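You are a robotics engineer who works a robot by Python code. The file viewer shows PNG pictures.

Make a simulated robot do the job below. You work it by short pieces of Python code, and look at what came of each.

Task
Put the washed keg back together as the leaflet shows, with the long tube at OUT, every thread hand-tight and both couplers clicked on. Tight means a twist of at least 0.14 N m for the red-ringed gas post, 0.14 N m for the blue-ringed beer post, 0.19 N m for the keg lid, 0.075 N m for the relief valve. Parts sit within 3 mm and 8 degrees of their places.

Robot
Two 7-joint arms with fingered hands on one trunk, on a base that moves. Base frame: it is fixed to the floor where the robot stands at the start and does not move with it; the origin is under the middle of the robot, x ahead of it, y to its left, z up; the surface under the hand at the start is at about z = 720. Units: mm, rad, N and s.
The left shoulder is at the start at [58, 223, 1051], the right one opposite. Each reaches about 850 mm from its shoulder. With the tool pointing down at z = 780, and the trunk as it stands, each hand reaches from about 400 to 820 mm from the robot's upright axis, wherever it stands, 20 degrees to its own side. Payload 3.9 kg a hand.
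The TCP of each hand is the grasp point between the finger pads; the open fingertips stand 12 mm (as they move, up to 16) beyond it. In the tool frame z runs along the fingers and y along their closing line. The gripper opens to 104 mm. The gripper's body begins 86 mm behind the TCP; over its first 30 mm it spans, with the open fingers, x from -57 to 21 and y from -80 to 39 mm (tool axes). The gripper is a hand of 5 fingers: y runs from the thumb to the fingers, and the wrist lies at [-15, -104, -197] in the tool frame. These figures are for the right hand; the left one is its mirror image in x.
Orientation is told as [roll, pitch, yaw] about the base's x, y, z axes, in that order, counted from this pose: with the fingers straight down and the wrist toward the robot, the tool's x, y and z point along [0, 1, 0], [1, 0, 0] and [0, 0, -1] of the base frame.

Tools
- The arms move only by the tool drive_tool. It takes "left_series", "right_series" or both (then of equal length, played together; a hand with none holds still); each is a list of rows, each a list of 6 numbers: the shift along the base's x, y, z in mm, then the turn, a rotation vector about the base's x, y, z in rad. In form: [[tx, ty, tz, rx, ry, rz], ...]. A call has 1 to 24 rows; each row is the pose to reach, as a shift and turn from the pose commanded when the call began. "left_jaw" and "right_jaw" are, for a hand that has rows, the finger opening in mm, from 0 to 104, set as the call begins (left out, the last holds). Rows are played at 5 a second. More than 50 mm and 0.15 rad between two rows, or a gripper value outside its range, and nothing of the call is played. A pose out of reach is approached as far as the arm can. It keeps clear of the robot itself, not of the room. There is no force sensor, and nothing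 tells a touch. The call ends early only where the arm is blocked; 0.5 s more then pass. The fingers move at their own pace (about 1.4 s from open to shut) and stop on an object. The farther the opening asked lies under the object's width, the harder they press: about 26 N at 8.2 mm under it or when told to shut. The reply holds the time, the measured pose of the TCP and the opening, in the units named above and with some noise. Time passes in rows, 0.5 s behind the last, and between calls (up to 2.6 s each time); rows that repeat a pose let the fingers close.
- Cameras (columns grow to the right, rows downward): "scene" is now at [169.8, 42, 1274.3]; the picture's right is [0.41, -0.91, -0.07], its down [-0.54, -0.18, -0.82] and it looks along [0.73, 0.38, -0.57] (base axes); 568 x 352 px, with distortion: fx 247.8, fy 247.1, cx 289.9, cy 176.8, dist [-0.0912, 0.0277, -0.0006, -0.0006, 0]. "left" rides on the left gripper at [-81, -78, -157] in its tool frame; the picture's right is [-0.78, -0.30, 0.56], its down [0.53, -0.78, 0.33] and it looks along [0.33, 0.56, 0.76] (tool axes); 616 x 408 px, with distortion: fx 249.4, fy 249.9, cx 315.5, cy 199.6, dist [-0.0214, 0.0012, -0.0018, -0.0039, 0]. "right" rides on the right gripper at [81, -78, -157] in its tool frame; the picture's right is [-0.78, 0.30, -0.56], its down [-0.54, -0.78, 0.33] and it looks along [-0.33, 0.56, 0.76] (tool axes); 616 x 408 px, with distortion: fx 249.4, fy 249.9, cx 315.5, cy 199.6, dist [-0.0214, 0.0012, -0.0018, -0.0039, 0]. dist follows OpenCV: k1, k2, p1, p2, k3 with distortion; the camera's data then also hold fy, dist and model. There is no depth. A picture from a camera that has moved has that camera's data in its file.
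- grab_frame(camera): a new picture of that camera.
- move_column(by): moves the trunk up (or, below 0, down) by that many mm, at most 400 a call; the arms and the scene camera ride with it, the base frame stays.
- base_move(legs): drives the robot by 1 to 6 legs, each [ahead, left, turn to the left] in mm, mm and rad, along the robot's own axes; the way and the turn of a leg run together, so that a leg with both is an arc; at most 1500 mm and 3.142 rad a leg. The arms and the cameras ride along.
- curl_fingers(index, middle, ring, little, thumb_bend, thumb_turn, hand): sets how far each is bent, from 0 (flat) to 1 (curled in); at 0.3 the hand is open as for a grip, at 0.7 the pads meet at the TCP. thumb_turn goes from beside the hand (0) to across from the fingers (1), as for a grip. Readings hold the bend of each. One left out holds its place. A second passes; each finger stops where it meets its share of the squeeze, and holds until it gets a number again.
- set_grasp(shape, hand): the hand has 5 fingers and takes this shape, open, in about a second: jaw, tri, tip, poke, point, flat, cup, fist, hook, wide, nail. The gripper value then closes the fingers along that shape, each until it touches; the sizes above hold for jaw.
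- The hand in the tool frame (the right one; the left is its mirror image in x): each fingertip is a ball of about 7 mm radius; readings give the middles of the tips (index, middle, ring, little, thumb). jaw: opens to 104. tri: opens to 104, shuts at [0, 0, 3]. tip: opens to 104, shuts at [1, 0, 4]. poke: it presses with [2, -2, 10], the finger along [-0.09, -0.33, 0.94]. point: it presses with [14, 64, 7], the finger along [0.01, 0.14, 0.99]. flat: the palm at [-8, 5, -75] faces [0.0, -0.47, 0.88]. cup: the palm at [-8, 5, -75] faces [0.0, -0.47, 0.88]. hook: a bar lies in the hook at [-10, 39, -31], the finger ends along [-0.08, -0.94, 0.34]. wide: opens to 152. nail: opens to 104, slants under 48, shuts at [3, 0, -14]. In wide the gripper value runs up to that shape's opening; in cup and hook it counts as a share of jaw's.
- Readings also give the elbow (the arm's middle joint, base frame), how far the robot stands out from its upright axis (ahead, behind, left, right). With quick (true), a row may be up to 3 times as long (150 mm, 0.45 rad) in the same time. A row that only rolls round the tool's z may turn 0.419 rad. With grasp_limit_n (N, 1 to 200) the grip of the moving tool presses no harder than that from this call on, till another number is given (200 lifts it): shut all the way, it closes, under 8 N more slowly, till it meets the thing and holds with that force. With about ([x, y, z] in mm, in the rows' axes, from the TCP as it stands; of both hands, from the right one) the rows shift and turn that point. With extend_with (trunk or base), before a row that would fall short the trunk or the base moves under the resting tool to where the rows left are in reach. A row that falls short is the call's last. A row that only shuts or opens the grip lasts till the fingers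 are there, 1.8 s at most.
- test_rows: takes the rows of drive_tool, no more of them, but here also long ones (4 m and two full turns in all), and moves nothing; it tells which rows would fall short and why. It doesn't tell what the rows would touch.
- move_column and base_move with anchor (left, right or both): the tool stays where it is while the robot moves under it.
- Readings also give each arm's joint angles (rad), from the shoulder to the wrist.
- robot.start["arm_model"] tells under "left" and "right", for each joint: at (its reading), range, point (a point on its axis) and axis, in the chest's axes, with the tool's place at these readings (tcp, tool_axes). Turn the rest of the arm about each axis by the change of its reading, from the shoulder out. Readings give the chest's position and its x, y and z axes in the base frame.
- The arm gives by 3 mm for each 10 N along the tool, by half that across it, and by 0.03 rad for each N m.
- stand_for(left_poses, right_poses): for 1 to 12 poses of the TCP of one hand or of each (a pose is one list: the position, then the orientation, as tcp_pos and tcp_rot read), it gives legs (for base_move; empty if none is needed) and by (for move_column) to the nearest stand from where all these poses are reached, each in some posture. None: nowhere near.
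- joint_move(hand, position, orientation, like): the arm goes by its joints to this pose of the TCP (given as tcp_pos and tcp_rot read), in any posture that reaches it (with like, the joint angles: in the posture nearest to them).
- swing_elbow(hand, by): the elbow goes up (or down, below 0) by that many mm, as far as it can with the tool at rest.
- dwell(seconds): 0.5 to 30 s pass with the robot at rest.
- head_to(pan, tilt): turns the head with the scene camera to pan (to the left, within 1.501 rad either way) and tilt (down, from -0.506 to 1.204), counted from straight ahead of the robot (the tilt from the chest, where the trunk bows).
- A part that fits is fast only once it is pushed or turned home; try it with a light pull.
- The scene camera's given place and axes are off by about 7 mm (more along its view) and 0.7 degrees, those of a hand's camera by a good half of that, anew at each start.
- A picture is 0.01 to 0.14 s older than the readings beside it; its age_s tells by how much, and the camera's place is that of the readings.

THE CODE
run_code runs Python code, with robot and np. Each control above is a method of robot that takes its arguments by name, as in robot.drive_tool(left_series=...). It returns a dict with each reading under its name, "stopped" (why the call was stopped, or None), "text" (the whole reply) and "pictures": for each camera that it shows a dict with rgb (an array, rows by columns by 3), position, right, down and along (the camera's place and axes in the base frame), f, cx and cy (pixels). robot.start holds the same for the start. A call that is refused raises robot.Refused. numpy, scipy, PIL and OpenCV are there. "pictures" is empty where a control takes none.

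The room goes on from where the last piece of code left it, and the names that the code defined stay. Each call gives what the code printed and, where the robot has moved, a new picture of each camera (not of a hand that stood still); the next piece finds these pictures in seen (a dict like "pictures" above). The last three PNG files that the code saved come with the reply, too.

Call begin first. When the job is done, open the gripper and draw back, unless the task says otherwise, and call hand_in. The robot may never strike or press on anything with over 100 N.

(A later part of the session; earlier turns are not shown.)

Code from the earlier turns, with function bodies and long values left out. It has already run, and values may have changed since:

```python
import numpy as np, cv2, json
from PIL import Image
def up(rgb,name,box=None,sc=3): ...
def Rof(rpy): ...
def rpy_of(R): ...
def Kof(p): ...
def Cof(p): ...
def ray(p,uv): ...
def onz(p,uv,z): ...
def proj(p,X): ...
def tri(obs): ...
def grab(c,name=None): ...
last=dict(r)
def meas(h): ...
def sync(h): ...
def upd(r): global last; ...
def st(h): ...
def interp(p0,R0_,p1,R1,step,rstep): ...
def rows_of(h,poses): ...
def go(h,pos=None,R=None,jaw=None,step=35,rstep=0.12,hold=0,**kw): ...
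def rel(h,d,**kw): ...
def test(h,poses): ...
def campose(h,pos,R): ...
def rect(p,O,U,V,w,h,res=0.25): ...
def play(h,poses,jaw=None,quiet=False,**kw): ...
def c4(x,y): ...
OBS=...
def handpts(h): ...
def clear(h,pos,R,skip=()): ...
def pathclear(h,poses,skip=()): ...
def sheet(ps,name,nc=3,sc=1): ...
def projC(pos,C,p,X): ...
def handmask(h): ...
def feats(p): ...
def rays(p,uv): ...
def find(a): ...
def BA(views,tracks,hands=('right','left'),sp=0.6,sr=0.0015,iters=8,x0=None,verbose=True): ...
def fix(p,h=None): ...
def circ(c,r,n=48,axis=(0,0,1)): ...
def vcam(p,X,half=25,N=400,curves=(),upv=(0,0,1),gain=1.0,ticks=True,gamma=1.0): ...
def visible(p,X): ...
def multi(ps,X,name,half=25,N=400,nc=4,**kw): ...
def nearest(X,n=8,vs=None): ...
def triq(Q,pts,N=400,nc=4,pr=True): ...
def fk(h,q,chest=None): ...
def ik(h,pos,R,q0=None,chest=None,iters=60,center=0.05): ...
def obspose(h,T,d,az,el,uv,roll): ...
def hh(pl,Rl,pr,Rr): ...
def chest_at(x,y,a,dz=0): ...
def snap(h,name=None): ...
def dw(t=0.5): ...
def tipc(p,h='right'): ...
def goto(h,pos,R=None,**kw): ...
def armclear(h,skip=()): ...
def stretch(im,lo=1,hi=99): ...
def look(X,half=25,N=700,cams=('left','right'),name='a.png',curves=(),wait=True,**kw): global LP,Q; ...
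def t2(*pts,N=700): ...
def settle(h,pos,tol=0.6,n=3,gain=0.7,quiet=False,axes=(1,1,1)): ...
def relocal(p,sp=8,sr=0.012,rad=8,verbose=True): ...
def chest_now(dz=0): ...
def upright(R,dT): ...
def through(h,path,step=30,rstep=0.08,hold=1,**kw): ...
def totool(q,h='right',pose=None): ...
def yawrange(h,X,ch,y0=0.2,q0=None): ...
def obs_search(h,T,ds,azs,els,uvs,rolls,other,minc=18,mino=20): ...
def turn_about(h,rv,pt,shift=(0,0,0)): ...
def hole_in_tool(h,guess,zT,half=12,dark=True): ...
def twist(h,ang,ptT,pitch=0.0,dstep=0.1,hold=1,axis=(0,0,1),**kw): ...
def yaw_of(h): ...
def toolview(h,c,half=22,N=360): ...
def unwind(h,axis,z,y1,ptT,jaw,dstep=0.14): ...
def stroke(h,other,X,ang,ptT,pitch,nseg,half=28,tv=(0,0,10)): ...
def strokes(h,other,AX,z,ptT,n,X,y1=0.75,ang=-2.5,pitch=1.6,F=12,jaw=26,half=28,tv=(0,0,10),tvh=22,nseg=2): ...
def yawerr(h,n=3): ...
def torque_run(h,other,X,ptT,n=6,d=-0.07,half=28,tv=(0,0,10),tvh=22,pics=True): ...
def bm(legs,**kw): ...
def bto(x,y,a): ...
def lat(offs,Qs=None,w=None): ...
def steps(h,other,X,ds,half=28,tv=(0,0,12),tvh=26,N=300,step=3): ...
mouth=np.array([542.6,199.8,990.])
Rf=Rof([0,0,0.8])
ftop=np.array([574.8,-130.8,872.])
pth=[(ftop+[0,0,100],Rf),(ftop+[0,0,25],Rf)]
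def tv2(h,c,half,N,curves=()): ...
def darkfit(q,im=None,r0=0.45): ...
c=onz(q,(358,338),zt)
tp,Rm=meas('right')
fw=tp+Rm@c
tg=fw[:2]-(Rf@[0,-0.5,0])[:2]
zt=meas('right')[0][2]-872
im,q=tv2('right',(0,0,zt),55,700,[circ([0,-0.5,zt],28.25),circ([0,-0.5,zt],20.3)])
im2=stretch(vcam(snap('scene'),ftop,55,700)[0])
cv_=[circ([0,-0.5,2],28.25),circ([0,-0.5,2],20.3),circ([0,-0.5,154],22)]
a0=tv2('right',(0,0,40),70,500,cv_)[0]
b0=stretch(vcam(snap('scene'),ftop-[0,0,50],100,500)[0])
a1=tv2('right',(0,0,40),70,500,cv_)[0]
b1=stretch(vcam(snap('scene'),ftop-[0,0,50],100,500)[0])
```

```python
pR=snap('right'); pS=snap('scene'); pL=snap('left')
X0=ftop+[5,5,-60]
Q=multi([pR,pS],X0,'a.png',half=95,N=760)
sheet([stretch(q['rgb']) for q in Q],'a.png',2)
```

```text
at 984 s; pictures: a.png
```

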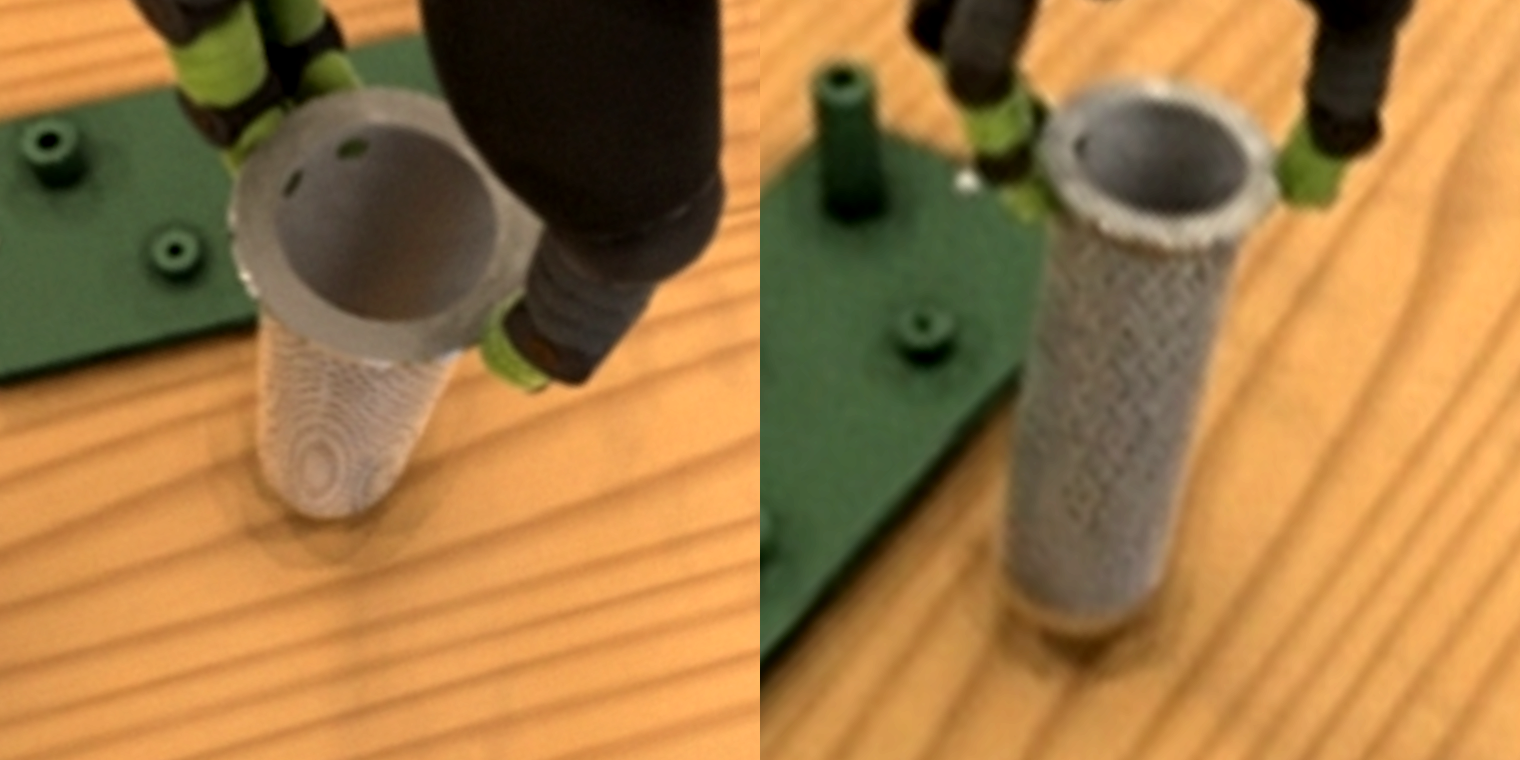

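```python
ft=t2((387,220),(1160,155),N=760); fb=t2((333,450),(1082,575),N=760)
ax=(fb-ft); print(np.linalg.norm(ax)); ax/=np.linalg.norm(ax); tp,Rm=meas('right'); dT=Rm.T@ax; print(ax,dT,np.degrees(np.arccos(-ax[2])), Rm.T@(ft-tp))
cv_=[circ(ft,28.25,axis=ax),circ(ft+ax*152,22.3,axis=ax),circ(ft+ax*3,22.3,axis=ax)]
sheet([stretch(vcam(p,X0,95,760,curves=cv_)[0]) for p in (pR,pS)],'a.png',2)
```

```text
[ 574.39 -127.36  890.4 ] [0.19 0.19]
[ 587.75 -110.85  740.22] [1.2 1.2]
151.68283983161956
[ 0.09  0.11 -0.99] [0.01 0.14 0.99] 8.049087316121224 [ 4.72  0.51 -3.88]
at 984 s; pictures: a.png
```

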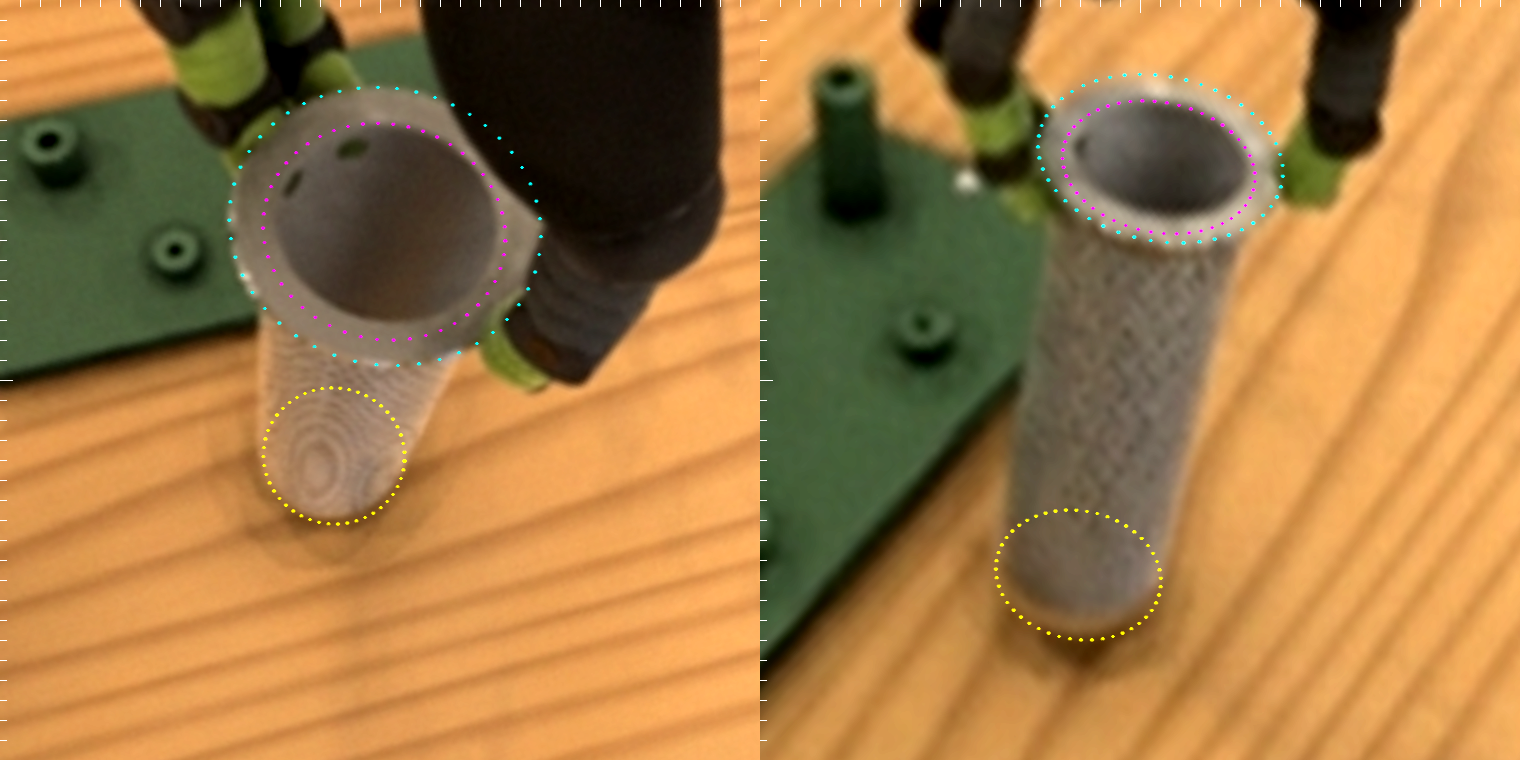

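```python
ftT=np.array([2.5,1.5,-3.3]); dT=np.array([0.005,0.14,0.99]); dT/=np.linalg.norm(dT)
Ru=upright(meas('right')[1],dT)
tg=np.array([576.5,-130.5,884])-Ru@ftT
goto('right',tg,Ru,step=10,rstep=0.04,hold=1); dw()
ft=np.array([576.5,-130.5,884]); cv_=[circ(ft,28.25),circ(ft-[0,0,152],22.3)]
a=[stretch(vcam(snap(c),X0,95,500,curves=cv_)[0]) for c in ('right','scene')]
rel('right',[0,0,-11.5],step=4,hold=1); dw()
ft=np.array([576.5,-130.5,872]); cv_=[circ(ft,28.25),circ(ft-[0,0,152],22.3)]
a+=[stretch(vcam(snap(c),X0,95,500,curves=cv_)[0]) for c in ('right','scene')]
sheet(a,'a.png',4); print(last['right_fingertips'])
```

```text
t=985.6 right pos [ 576.6 -134.5  880.3] rpy [-0.007, 0.138, 0.802] gap 43.8 err [ 0.05 -1.09 -0.67] [0.0, -0.001, 0.002] q [1.62, 1.14, -1.52, 1.77, 1.64, -1.08, -0.2] 
t=986.9 right pos [ 578.1 -134.3  868.8] rpy [-0.004, 0.138, 0.802] gap 43.8 err [ 1.55 -0.89 -0.67] [0.002, 0.002, 0.001] q [1.6, 1.14, -1.52, 1.77, 1.62, -1.05, -0.2] 
[[9.0, 28.3, 3.4], [-9.1, 25.7, 2.7], [-25.2, -5.9, -66.1], [-37.3, -5.4, -69.8], [-0.2, -31.9, 3.1]]
at 987 s; pictures: scene, right, a.png
```

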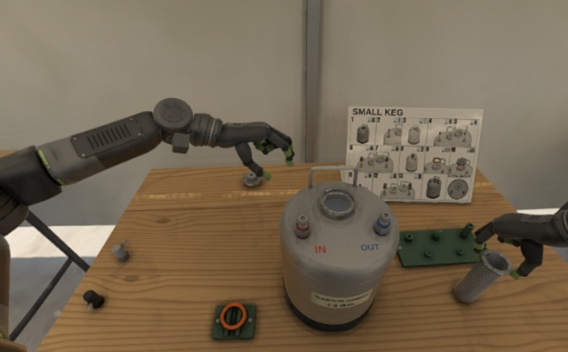

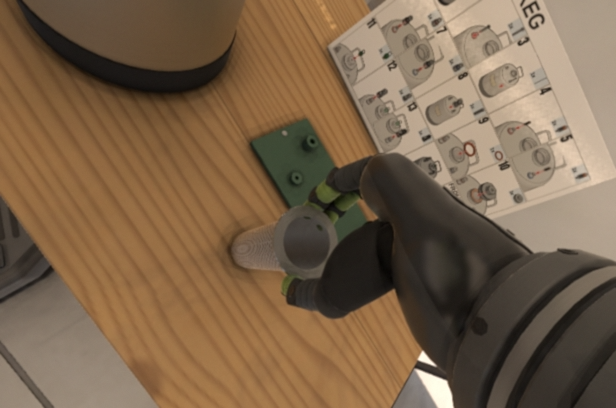

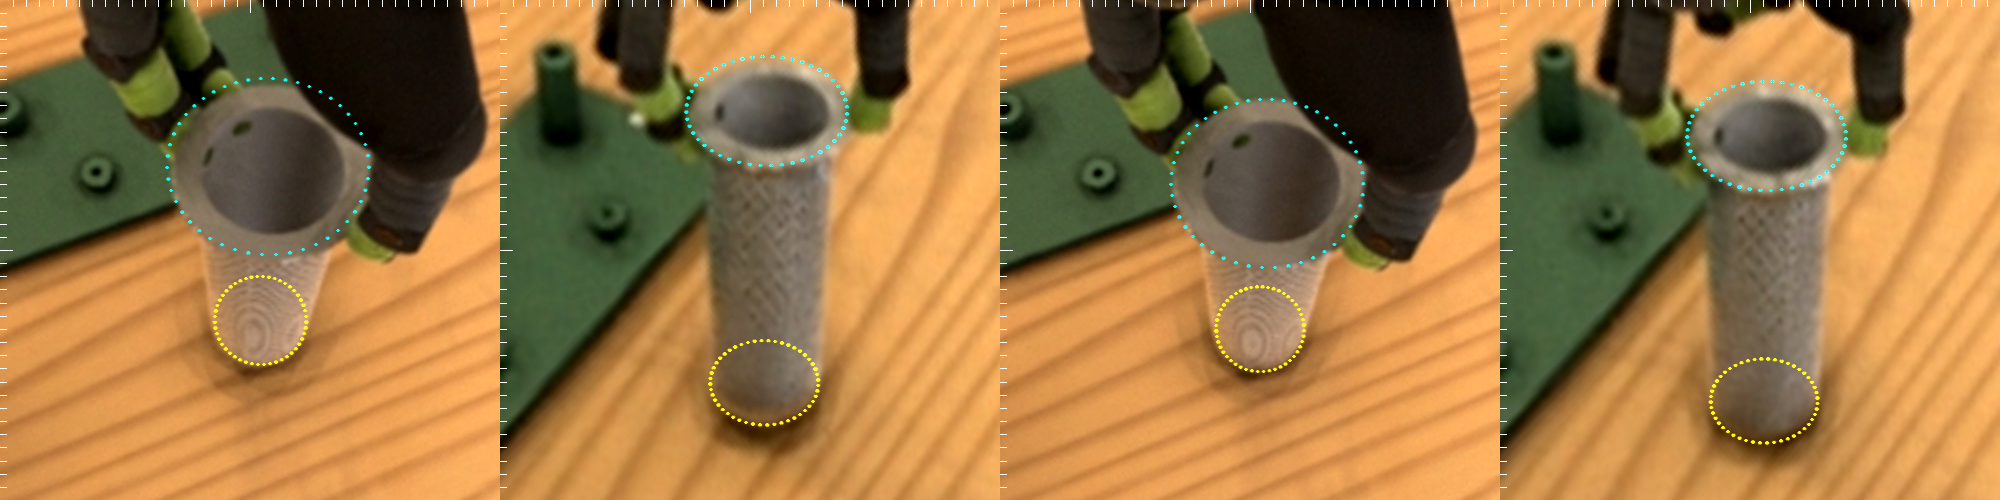

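```python
go('right',jaw=54,hold=2,quiet=True); go('right',jaw=74,hold=3); dw()
look([576.5,-130.5,872],45,560,cams=('right','scene'),curves=[circ([576.5,-130.5,872],28.25)])
```

```text
t=990.7 right pos [ 578.1 -134.5  868.4] rpy [-0.006, 0.138, 0.802] gap 74.5 err [ 1.55 -1.09 -1.07] [0.001, 0.0, 0.002] q [1.6, 1.14, -1.52, 1.77, 1.62, -1.05, -0.2]
at 992 s; pictures: scene, right, a.png
```

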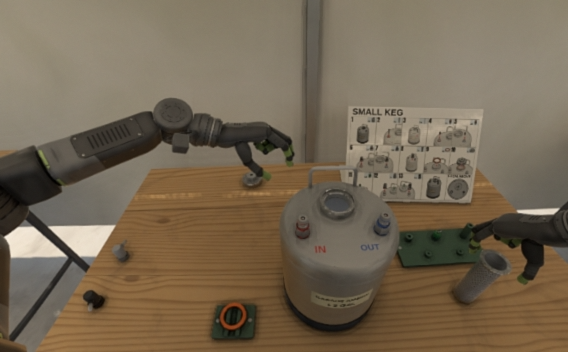

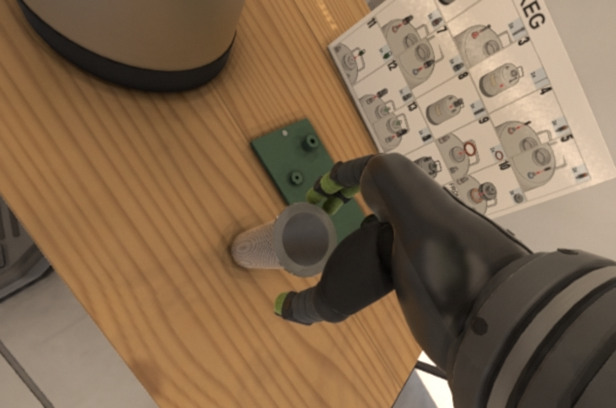

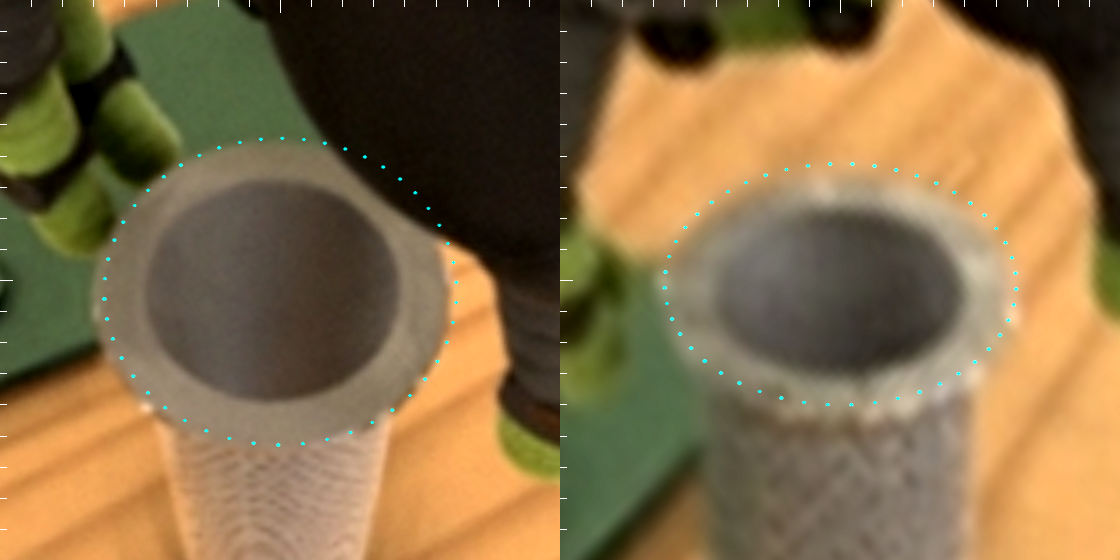

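```python
fw=onz(Q[0],(272,288),872); print(fw)
tg=fw[:2]-(Rf@[0,-1.0,0])[:2]
go('right',np.r_[tg,862.5],Rf,step=8,rstep=0.05,hold=1); settle('right',np.r_[tg,862.5]); dw()
zt=meas('right')[0][2]-872
cv_=[circ([0,-1,zt],28.25),circ([0,-1,zt],20.3),circ([0,-1,zt+152],22)]
a0=tv2('right',(0,0,30),70,600,cv_)[0]; Image.fromarray(a0).save('a.png')
```

```text
[ 575.19 -129.05  872.  ]
t=992.7 right pos [ 575.7 -128.4  862.4] rpy [-0.002, 0.003, 0.802] gap 74.5 err [-0.18 -0.06 -0.1 ] [-0.004, 0.001, 0.002] q [1.53, 1.22, -1.5, 1.82, 1.65, -0.88, -0.25] 
settled right [ 575.7 -128.4  862.4] res [-0.18 -0.06 -0.1 ] [-0.002, 0.003, 0.802]
at 993 s; pictures: scene, right, a.png
```

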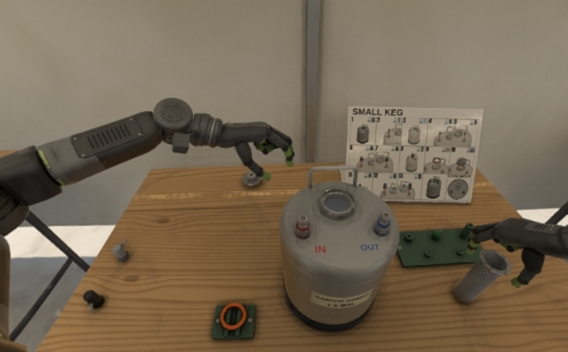

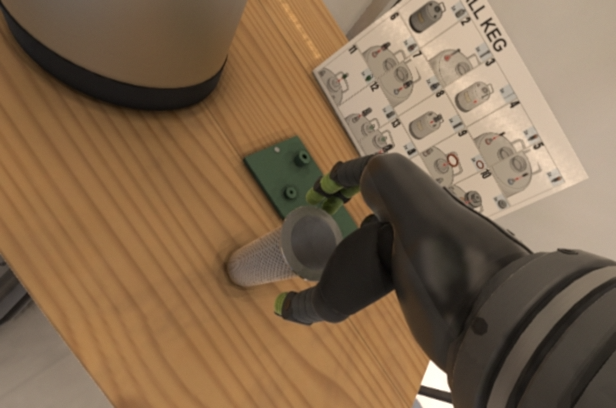

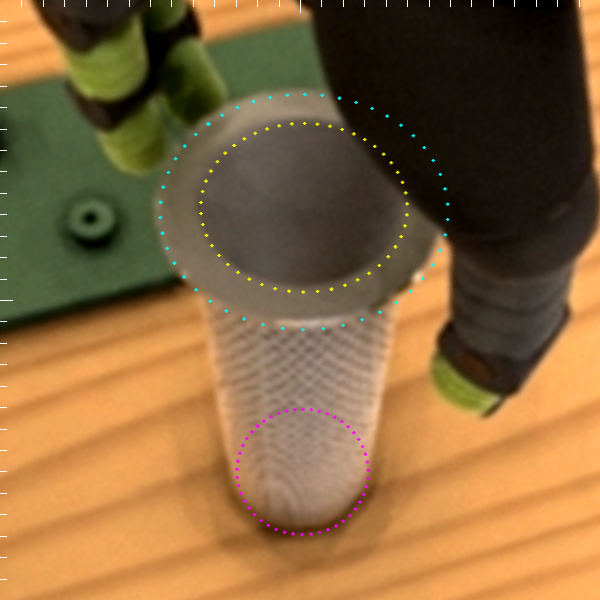

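```python
go('right',jaw=0,hold=10,grasp_limit_n=7); dw(); print(last['right_fingertips'])
a0=tv2('right',(0,0,30),70,500,cv_)[0]; b0=stretch(vcam(snap('scene'),ftop-[0,0,50],100,500)[0])
rel('right',[0,0,14],step=5,hold=1); dw(); print(last['right_fingertips'])
a1=tv2('right',(0,0,30),70,500,cv_)[0]; b1=stretch(vcam(snap('scene'),ftop-[0,0,50],100,500)[0])
sheet([a0,a1,b0,b1],'a.png',4)
```

```text
t=997.0 right pos [ 576.1 -128.5  862.2] rpy [-0.001, 0.004, 0.799] gap 39.6 err [ 0.22 -0.16 -0.3 ] [-0.004, 0.002, -0.001] q [1.53, 1.22, -1.5, 1.82, 1.65, -0.88, -0.25] 
[[8.9, 25.3, 3.9], [-8.0, 25.0, 4.7], [-24.6, -4.4, -66.8], [-37.0, -5.7, -69.5], [0.3, -29.5, 2.3]]
t=998.6 right pos [ 575.4 -130.3  875. ] rpy [-0.001, 0.004, 0.799] gap 39.6 err [-0.48 -1.96 -1.5 ] [-0.004, 0.002, -0.001] q [1.55, 1.22, -1.48, 1.83, 1.66, -0.92, -0.25] 
[[8.9, 25.3, 3.9], [-8.0, 25.0, 4.7], [-24.6, -4.4, -66.8], [-37.0, -5.7, -69.5], [0.3, -29.5, 2.3]]
at 999 s; pictures: scene, right, a.png
```

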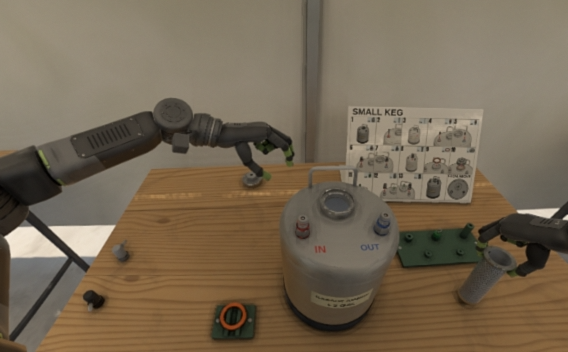

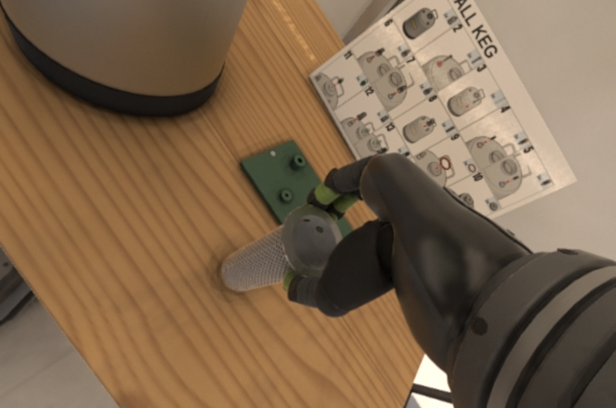

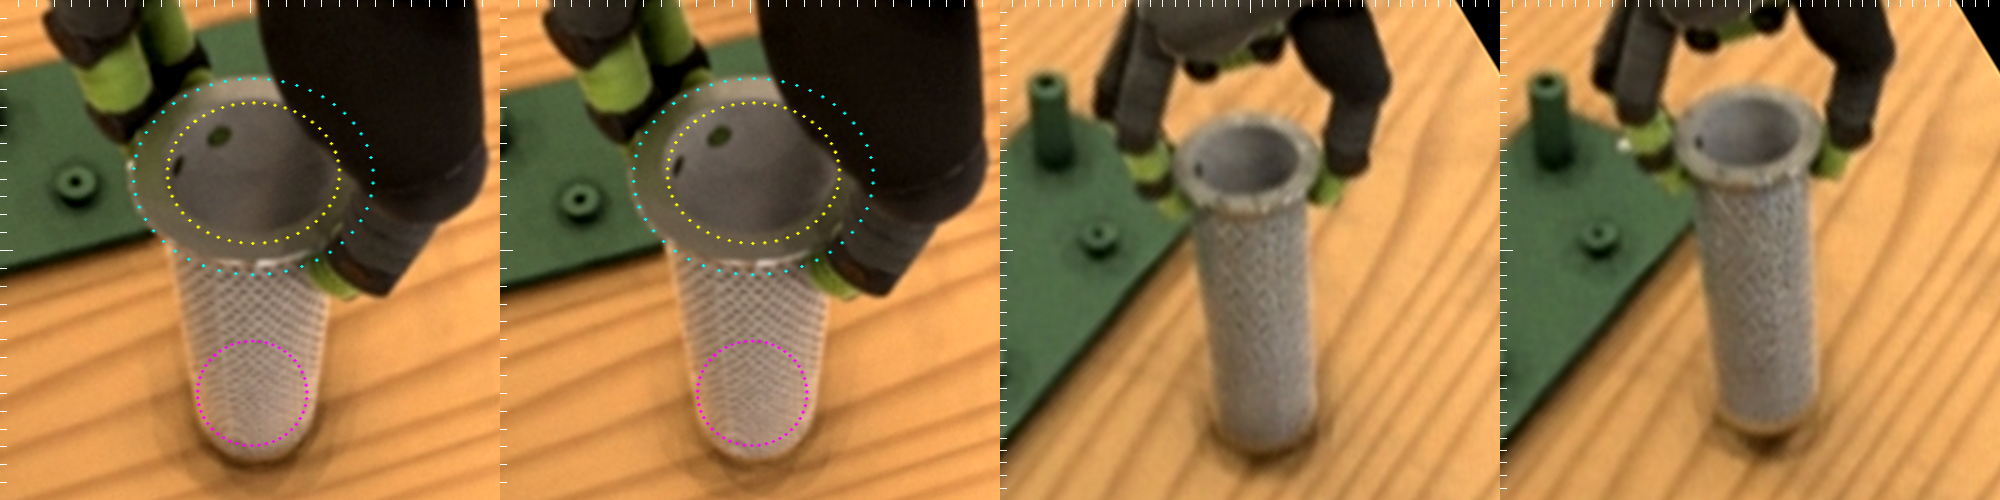

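```python
Rm5=Rof([0,0,1.5])
through('right',[([572,-130,1000],Rf),([565,-90,1180],[0,0,1.1]),(np.r_[mouth[:2],1180],Rm5)],step=25,rstep=0.06)
OBS.pop('filter')
go('right',np.r_[mouth[:2],1155],Rm5,step=12,hold=1)
look(np.r_[mouth[:2],1070],110,660,cams=('right','left','scene'),curves=[np.array([np.r_[mouth[:2],980],np.r_[mouth[:2],1170]])])
```

```text
t=1005.6 right pos [ 542.9  199.6 1179.1] rpy [-0.004, 0.002, 1.502] gap 39.9 err [ 0.3 -0.2 -0.9] [-0.002, -0.004, 0.002] q [2.07, 0.26, -1.25, 1.25, 2.06, -1.47, -0.34] 
t=1006.9 right pos [ 542.2  199.1 1155.5] rpy [-0.004, 0.002, 1.501] gap 39.6 err [-0.4 -0.7  0.5] [-0.002, -0.004, 0.001] q [2.02, 0.29, -1.26, 1.33, 2.03, -1.42, -0.32]
at 1007 s; pictures: scene, right, a.png
```

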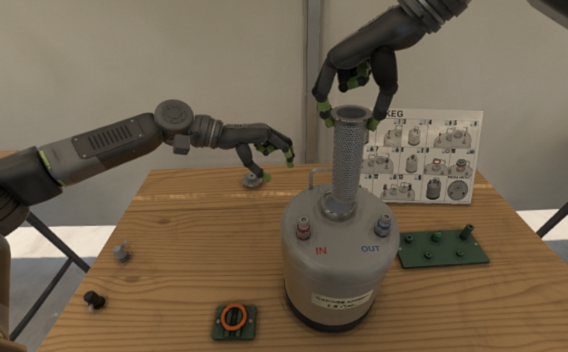

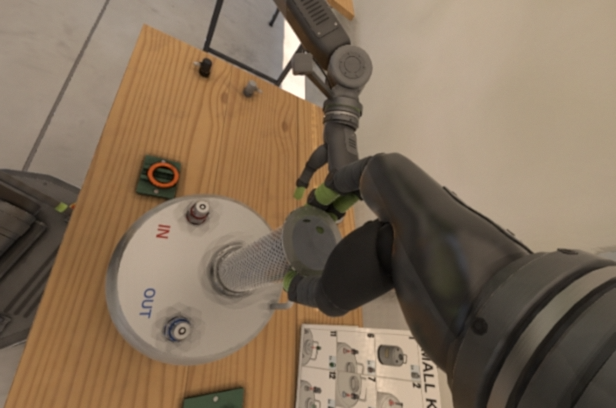

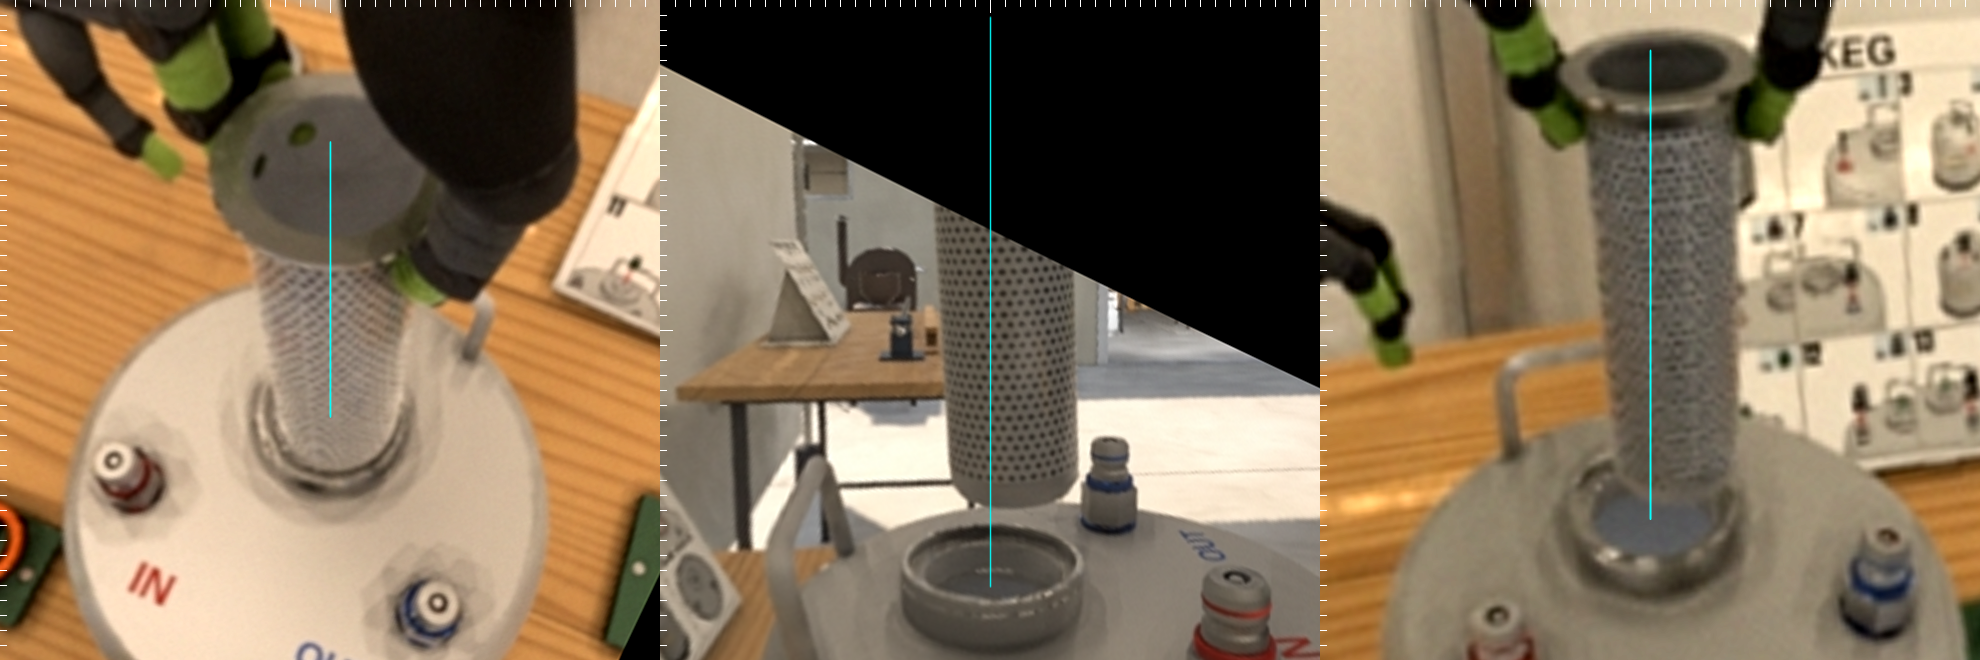

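```python
def axis2(obs,N,nc):
    """obs: list of (pixel1,pixel2) on the centre line in each tile; returns point at z function and direction"""
    ns=[];ds=[]
    for (a,b) in obs:
        k=int(a[1]//N)*nc+int(a[0]//N); o,d1=ray(Q[k],(a[0]%N,a[1]%N)); _,d2=ray(Q[k],(b[0]%N,b[1]%N)); n=np.cross(d1,d2); n/=np.linalg.norm(n); ns.append(n); ds.append(n@o)
    ns=np.array(ns);ds=np.array(ds)
    at=lambda z: np.r_[np.linalg.lstsq(ns[:,:2],ds-ns[:,2]*z,rcond=None)[0],z]
    d=at(900)-at(1100); return at,d/np.linalg.norm(d)
at,d=axis2([((1005,250),(1013.5,470)),((1661.5,130),(1675.5,450))],660,3); print(at(1165),at(1013),d)
m2=t2((331,420),(992,562),(1653,505),N=660)
tp,Rm=meas('right'); dT=Rm.T@d; botT=Rm.T@(at(1013)-tp); print(dT,botT)
Ru=upright(Rm,dT); tg=np.r_[m2[:2],1003]-Ru@botT
goto('right',tg,Ru,step=6,rstep=0.03,hold=2)
look(np.r_[mouth[:2],1035],75,660,cams=('right','left','scene'),curves=[np.array([np.r_[m2[:2],980],np.r_[m2[:2],1170]])])
```

```text
[ 541.01  197.18 1165.  ] [ 536.13  189.96 1013.  ] [-0.03 -0.05 -1.  ]
[541.29 197.8  988.02] [1.82 1.05 1.  ]
[ 0.03 -0.05  1.  ] [  5.99  -9.13 142.79]
t=1008.3 right pos [ 543.   200.6 1145.4] rpy [-0.028, -0.049, 1.505] gap 39.6 err [-0.17 -0.25  0.02] [-0.001, 0.001, 0.004] q [1.99, 0.33, -1.25, 1.4, 2.01, -1.35, -0.31]
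at 1009 s; pictures: scene, right, a.png
```

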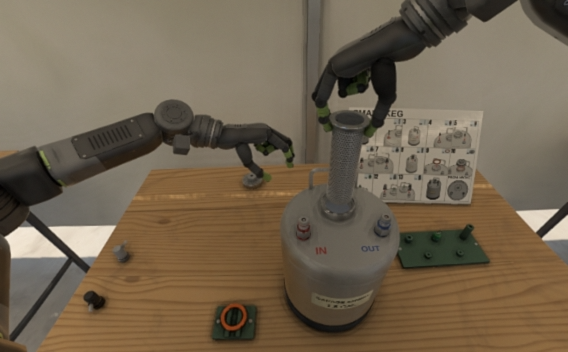

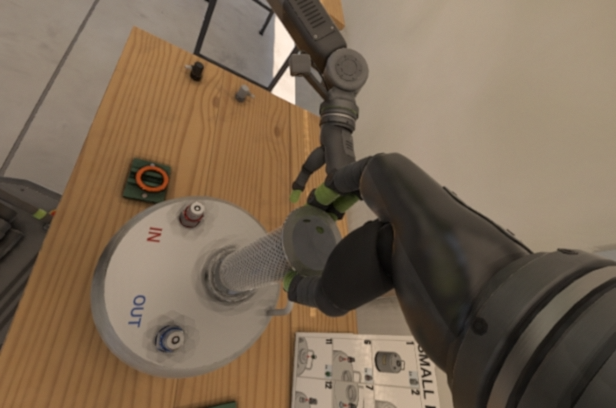

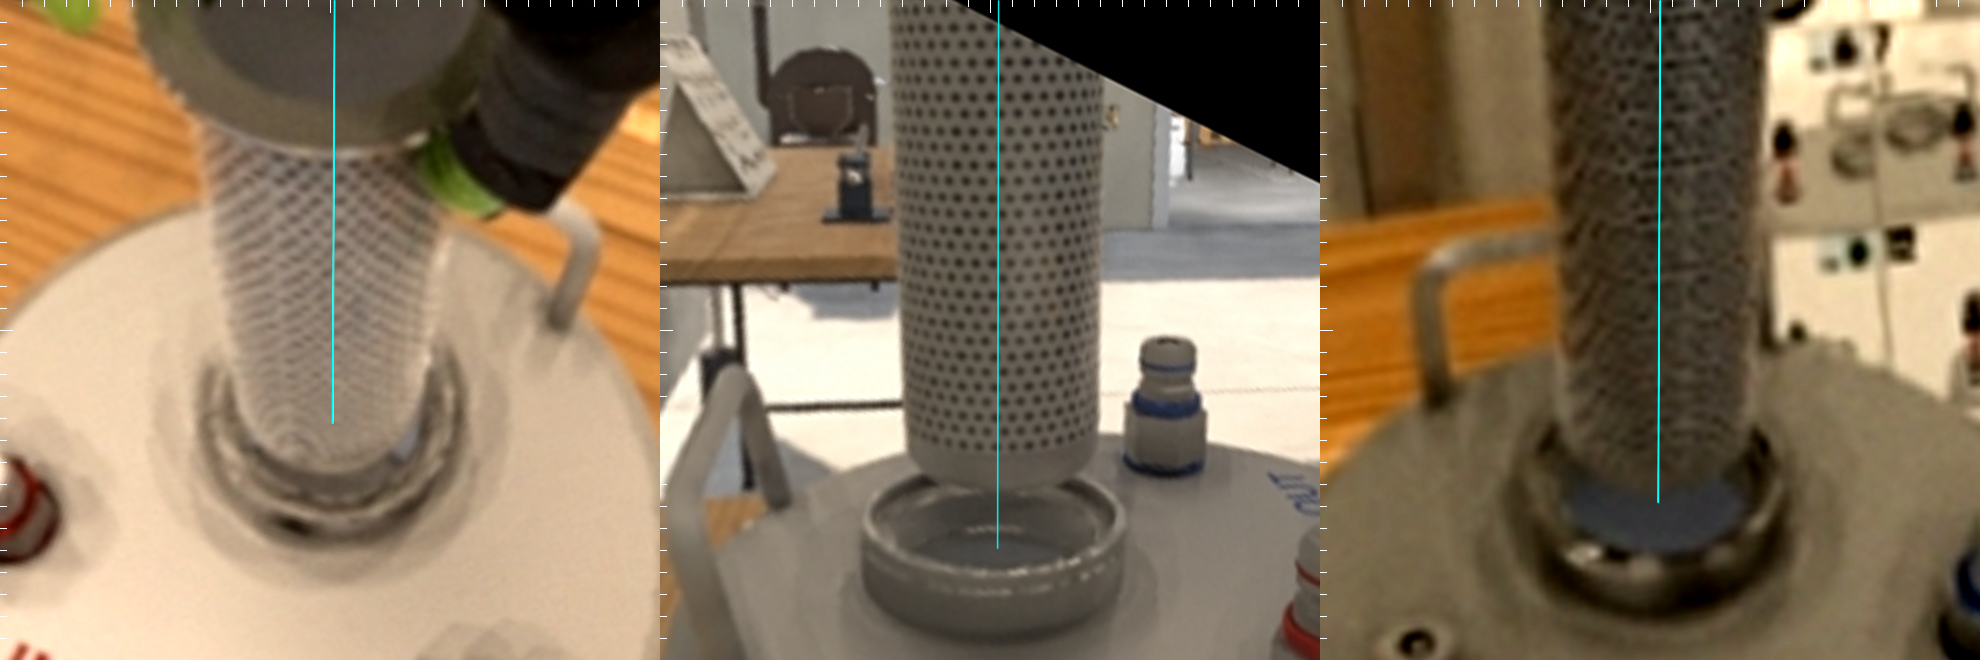

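```python
d=lat([-0.7,2.0,0.8])
at,dd=axis2([((997.5,80),(1002.5,440)),((1655,50),(1656,400))],660,3); print(dd)
rv=np.cross(dd,[0,0,-1.])*0.7
p_,R_=turn_about('right',rv,np.r_[m2[:2],1003],shift=np.r_[-d,-7]); go('right',p_,R_,step=4,hold=2)
look(np.r_[mouth[:2],1005],45,600,cams=('right','left','scene'),curves=[np.array([np.r_[m2[:2],980],np.r_[m2[:2],1170]])])
```

```text
A [[0.68, -0.74], [-0.97, -0.23], [0.06, -1.0]] x [-1.89 -0.87] res [ 0.06  0.04 -0.05]
[-0.02 -0.01 -1.  ]
t=1009.6 right pos [ 544.6  200.5 1137.5] rpy [-0.035, -0.053, 1.502] gap 39.6 err [ 1.06 -0.71 -0.9 ] [-0.001, 0.004, 0.001] q [1.98, 0.34, -1.26, 1.42, 1.99, -1.33, -0.31]
at 1010 s; pictures: scene, right, a.png
```

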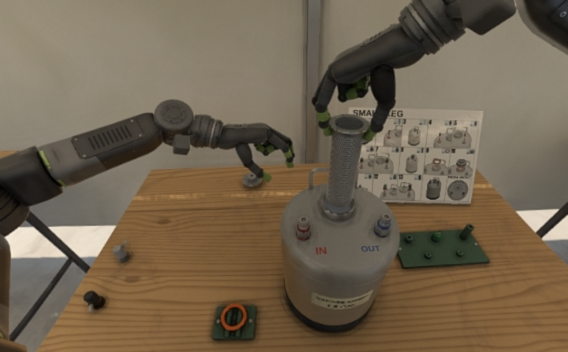

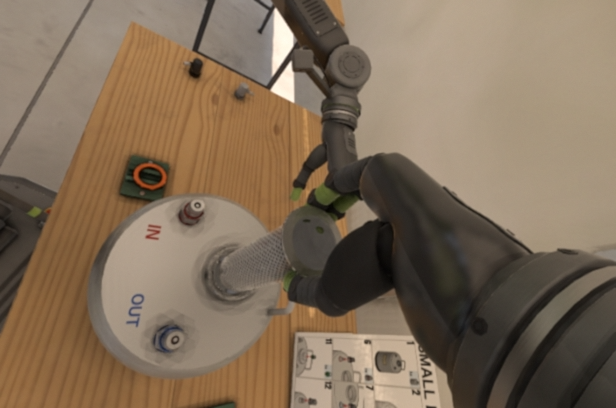

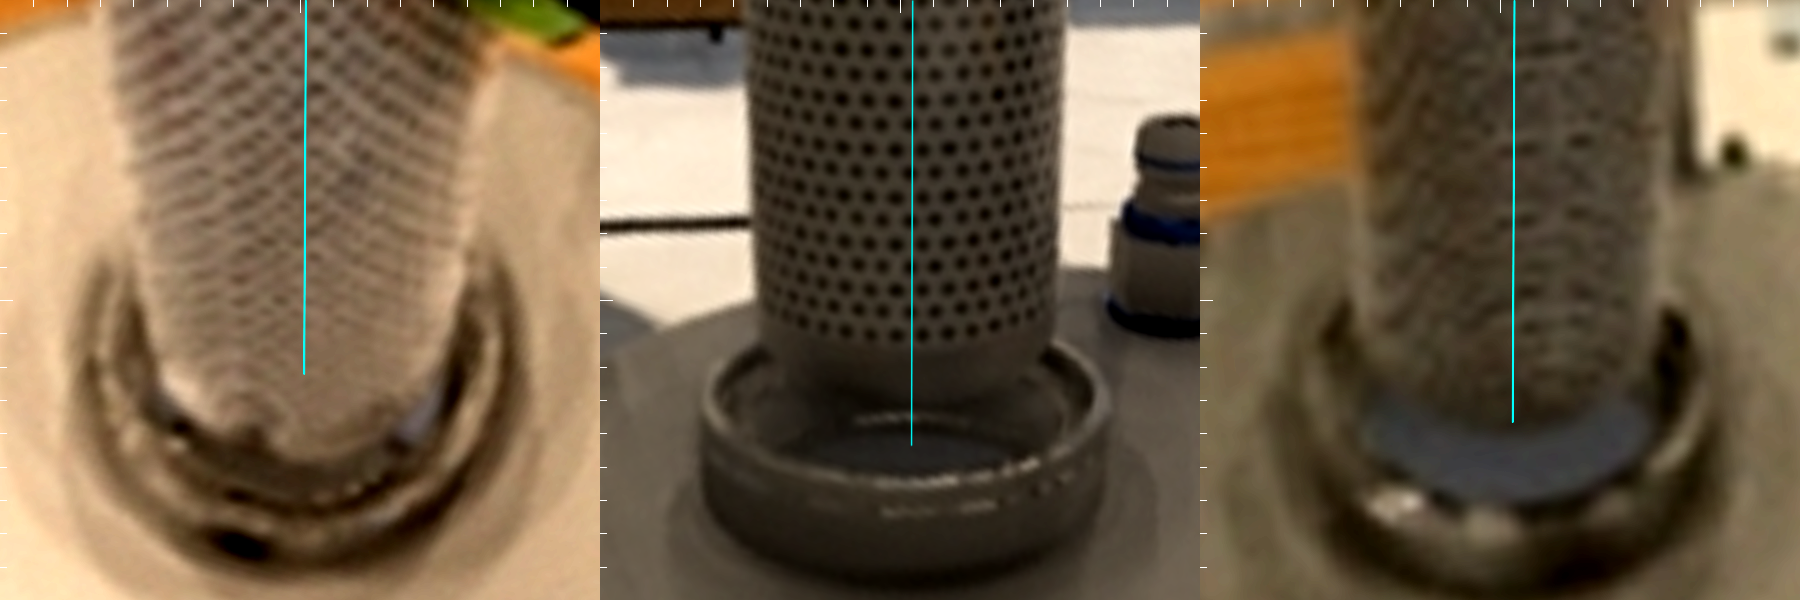

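```python
steps('right','left',mouth+[0,0,15],[[0.2,0.3,-9],[0,0,-9],[0,0,-14]],half=45,tv=(0,0,40),tvh=70,N=400,step=4)
```

```text
t=1011.2 right pos [ 545.8  200.3 1129.1] rpy [-0.038, -0.053, 1.502] gap 39.6 err [ 2.06 -1.21 -0.3 ] [-0.001, 0.001, 0.001] q [1.96, 0.35, -1.26, 1.44, 1.98, -1.32, -0.31] 
t=1012.8 right pos [ 545.7  201.3 1119.9] rpy [-0.036, -0.052, 1.503] gap 39.5 err [ 1.96 -0.21 -0.5 ] [-0.002, 0.003, 0.002] q [1.94, 0.35, -1.27, 1.46, 1.97, -1.3, -0.31] 
t=1014.5 right pos [ 544.8  201.9 1104.9] rpy [-0.039, -0.052, 1.502] gap 39.0 err [ 1.06  0.39 -1.5 ] [-0.002, 0.0, 0.001] q [1.92, 0.36, -1.28, 1.5, 1.95, -1.28, -0.3] 
[[8.5, 26.0, 3.3], [-8.2, 23.7, 3.8], [-24.6, -4.4, -66.8], [-37.0, -5.7, -69.5], [0.0, -28.6, 3.3]]
at 1015 s; pictures: scene, right, b.png
```

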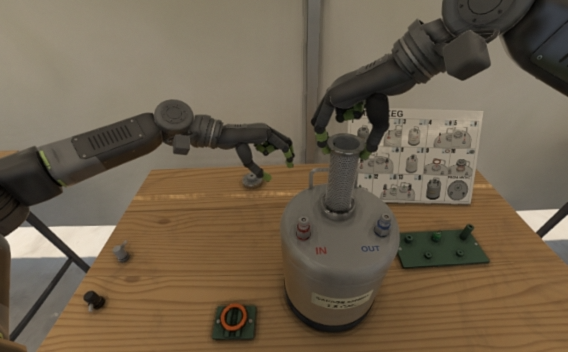

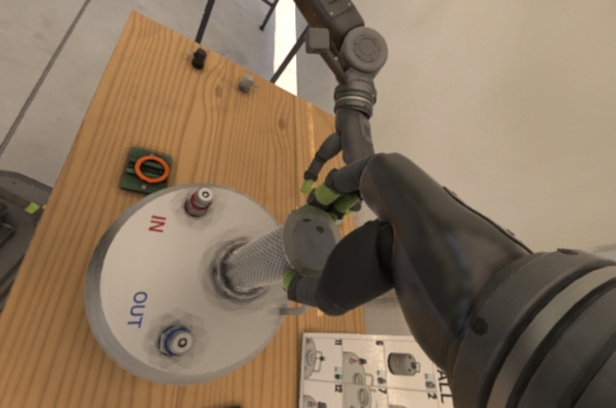

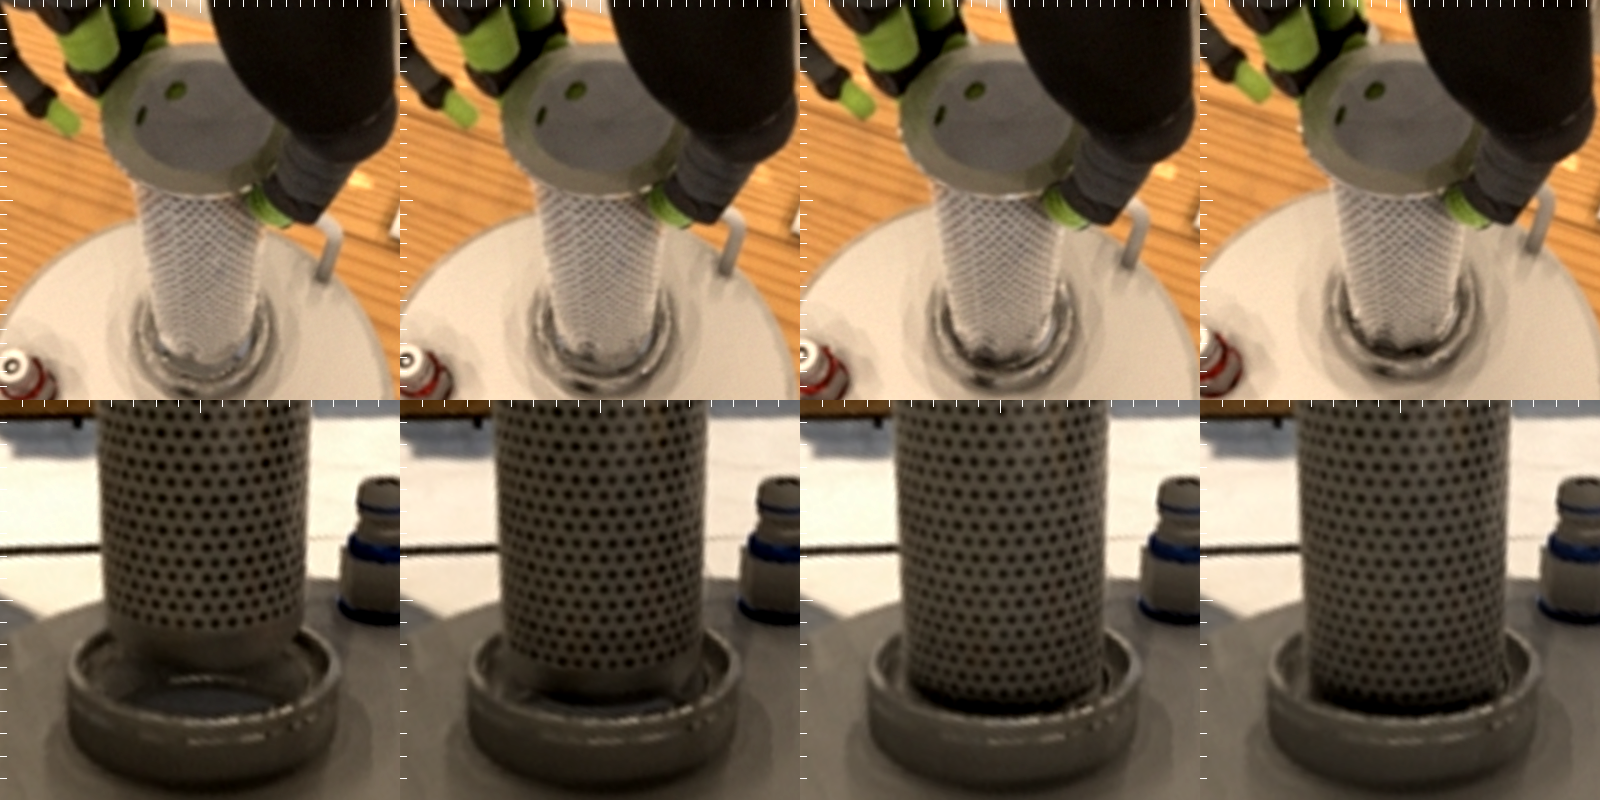

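```python
steps('right','left',mouth+[0,0,15],[[-0.3,0,-35],[0,0,-35],[0,0,-24]],half=55,tv=(0,0,20),tvh=70,N=440,step=8)
```

```text
t=1016.4 right pos [ 543.7  201.8 1070.9] rpy [-0.039, -0.052, 1.502] gap 39.0 err [ 0.26  0.29 -0.5 ] [-0.002, 0.0, 0.001] q [1.87, 0.39, -1.32, 1.56, 1.92, -1.21, -0.3] 
t=1018.5 right pos [ 543.1  201.3 1036.7] rpy [-0.037, -0.051, 1.503] gap 39.0 err [-0.34 -0.21  0.3 ] [-0.003, 0.002, 0.002] q [1.81, 0.41, -1.34, 1.61, 1.86, -1.16, -0.29] 
t=1020.0 right pos [ 544.   200.8 1012.1] rpy [-0.037, -0.054, 1.503] gap 39.0 err [ 0.56 -0.71 -0.3 ] [0.0, 0.002, 0.002] q [1.78, 0.42, -1.38, 1.64, 1.84, -1.12, -0.3] 
[[8.5, 26.0, 3.3], [-8.2, 23.7, 3.8], [-24.6, -4.4, -66.8], [-37.0, -5.7, -69.5], [0.0, -28.6, 3.3]]
at 1020 s; pictures: scene, right, b.png
```

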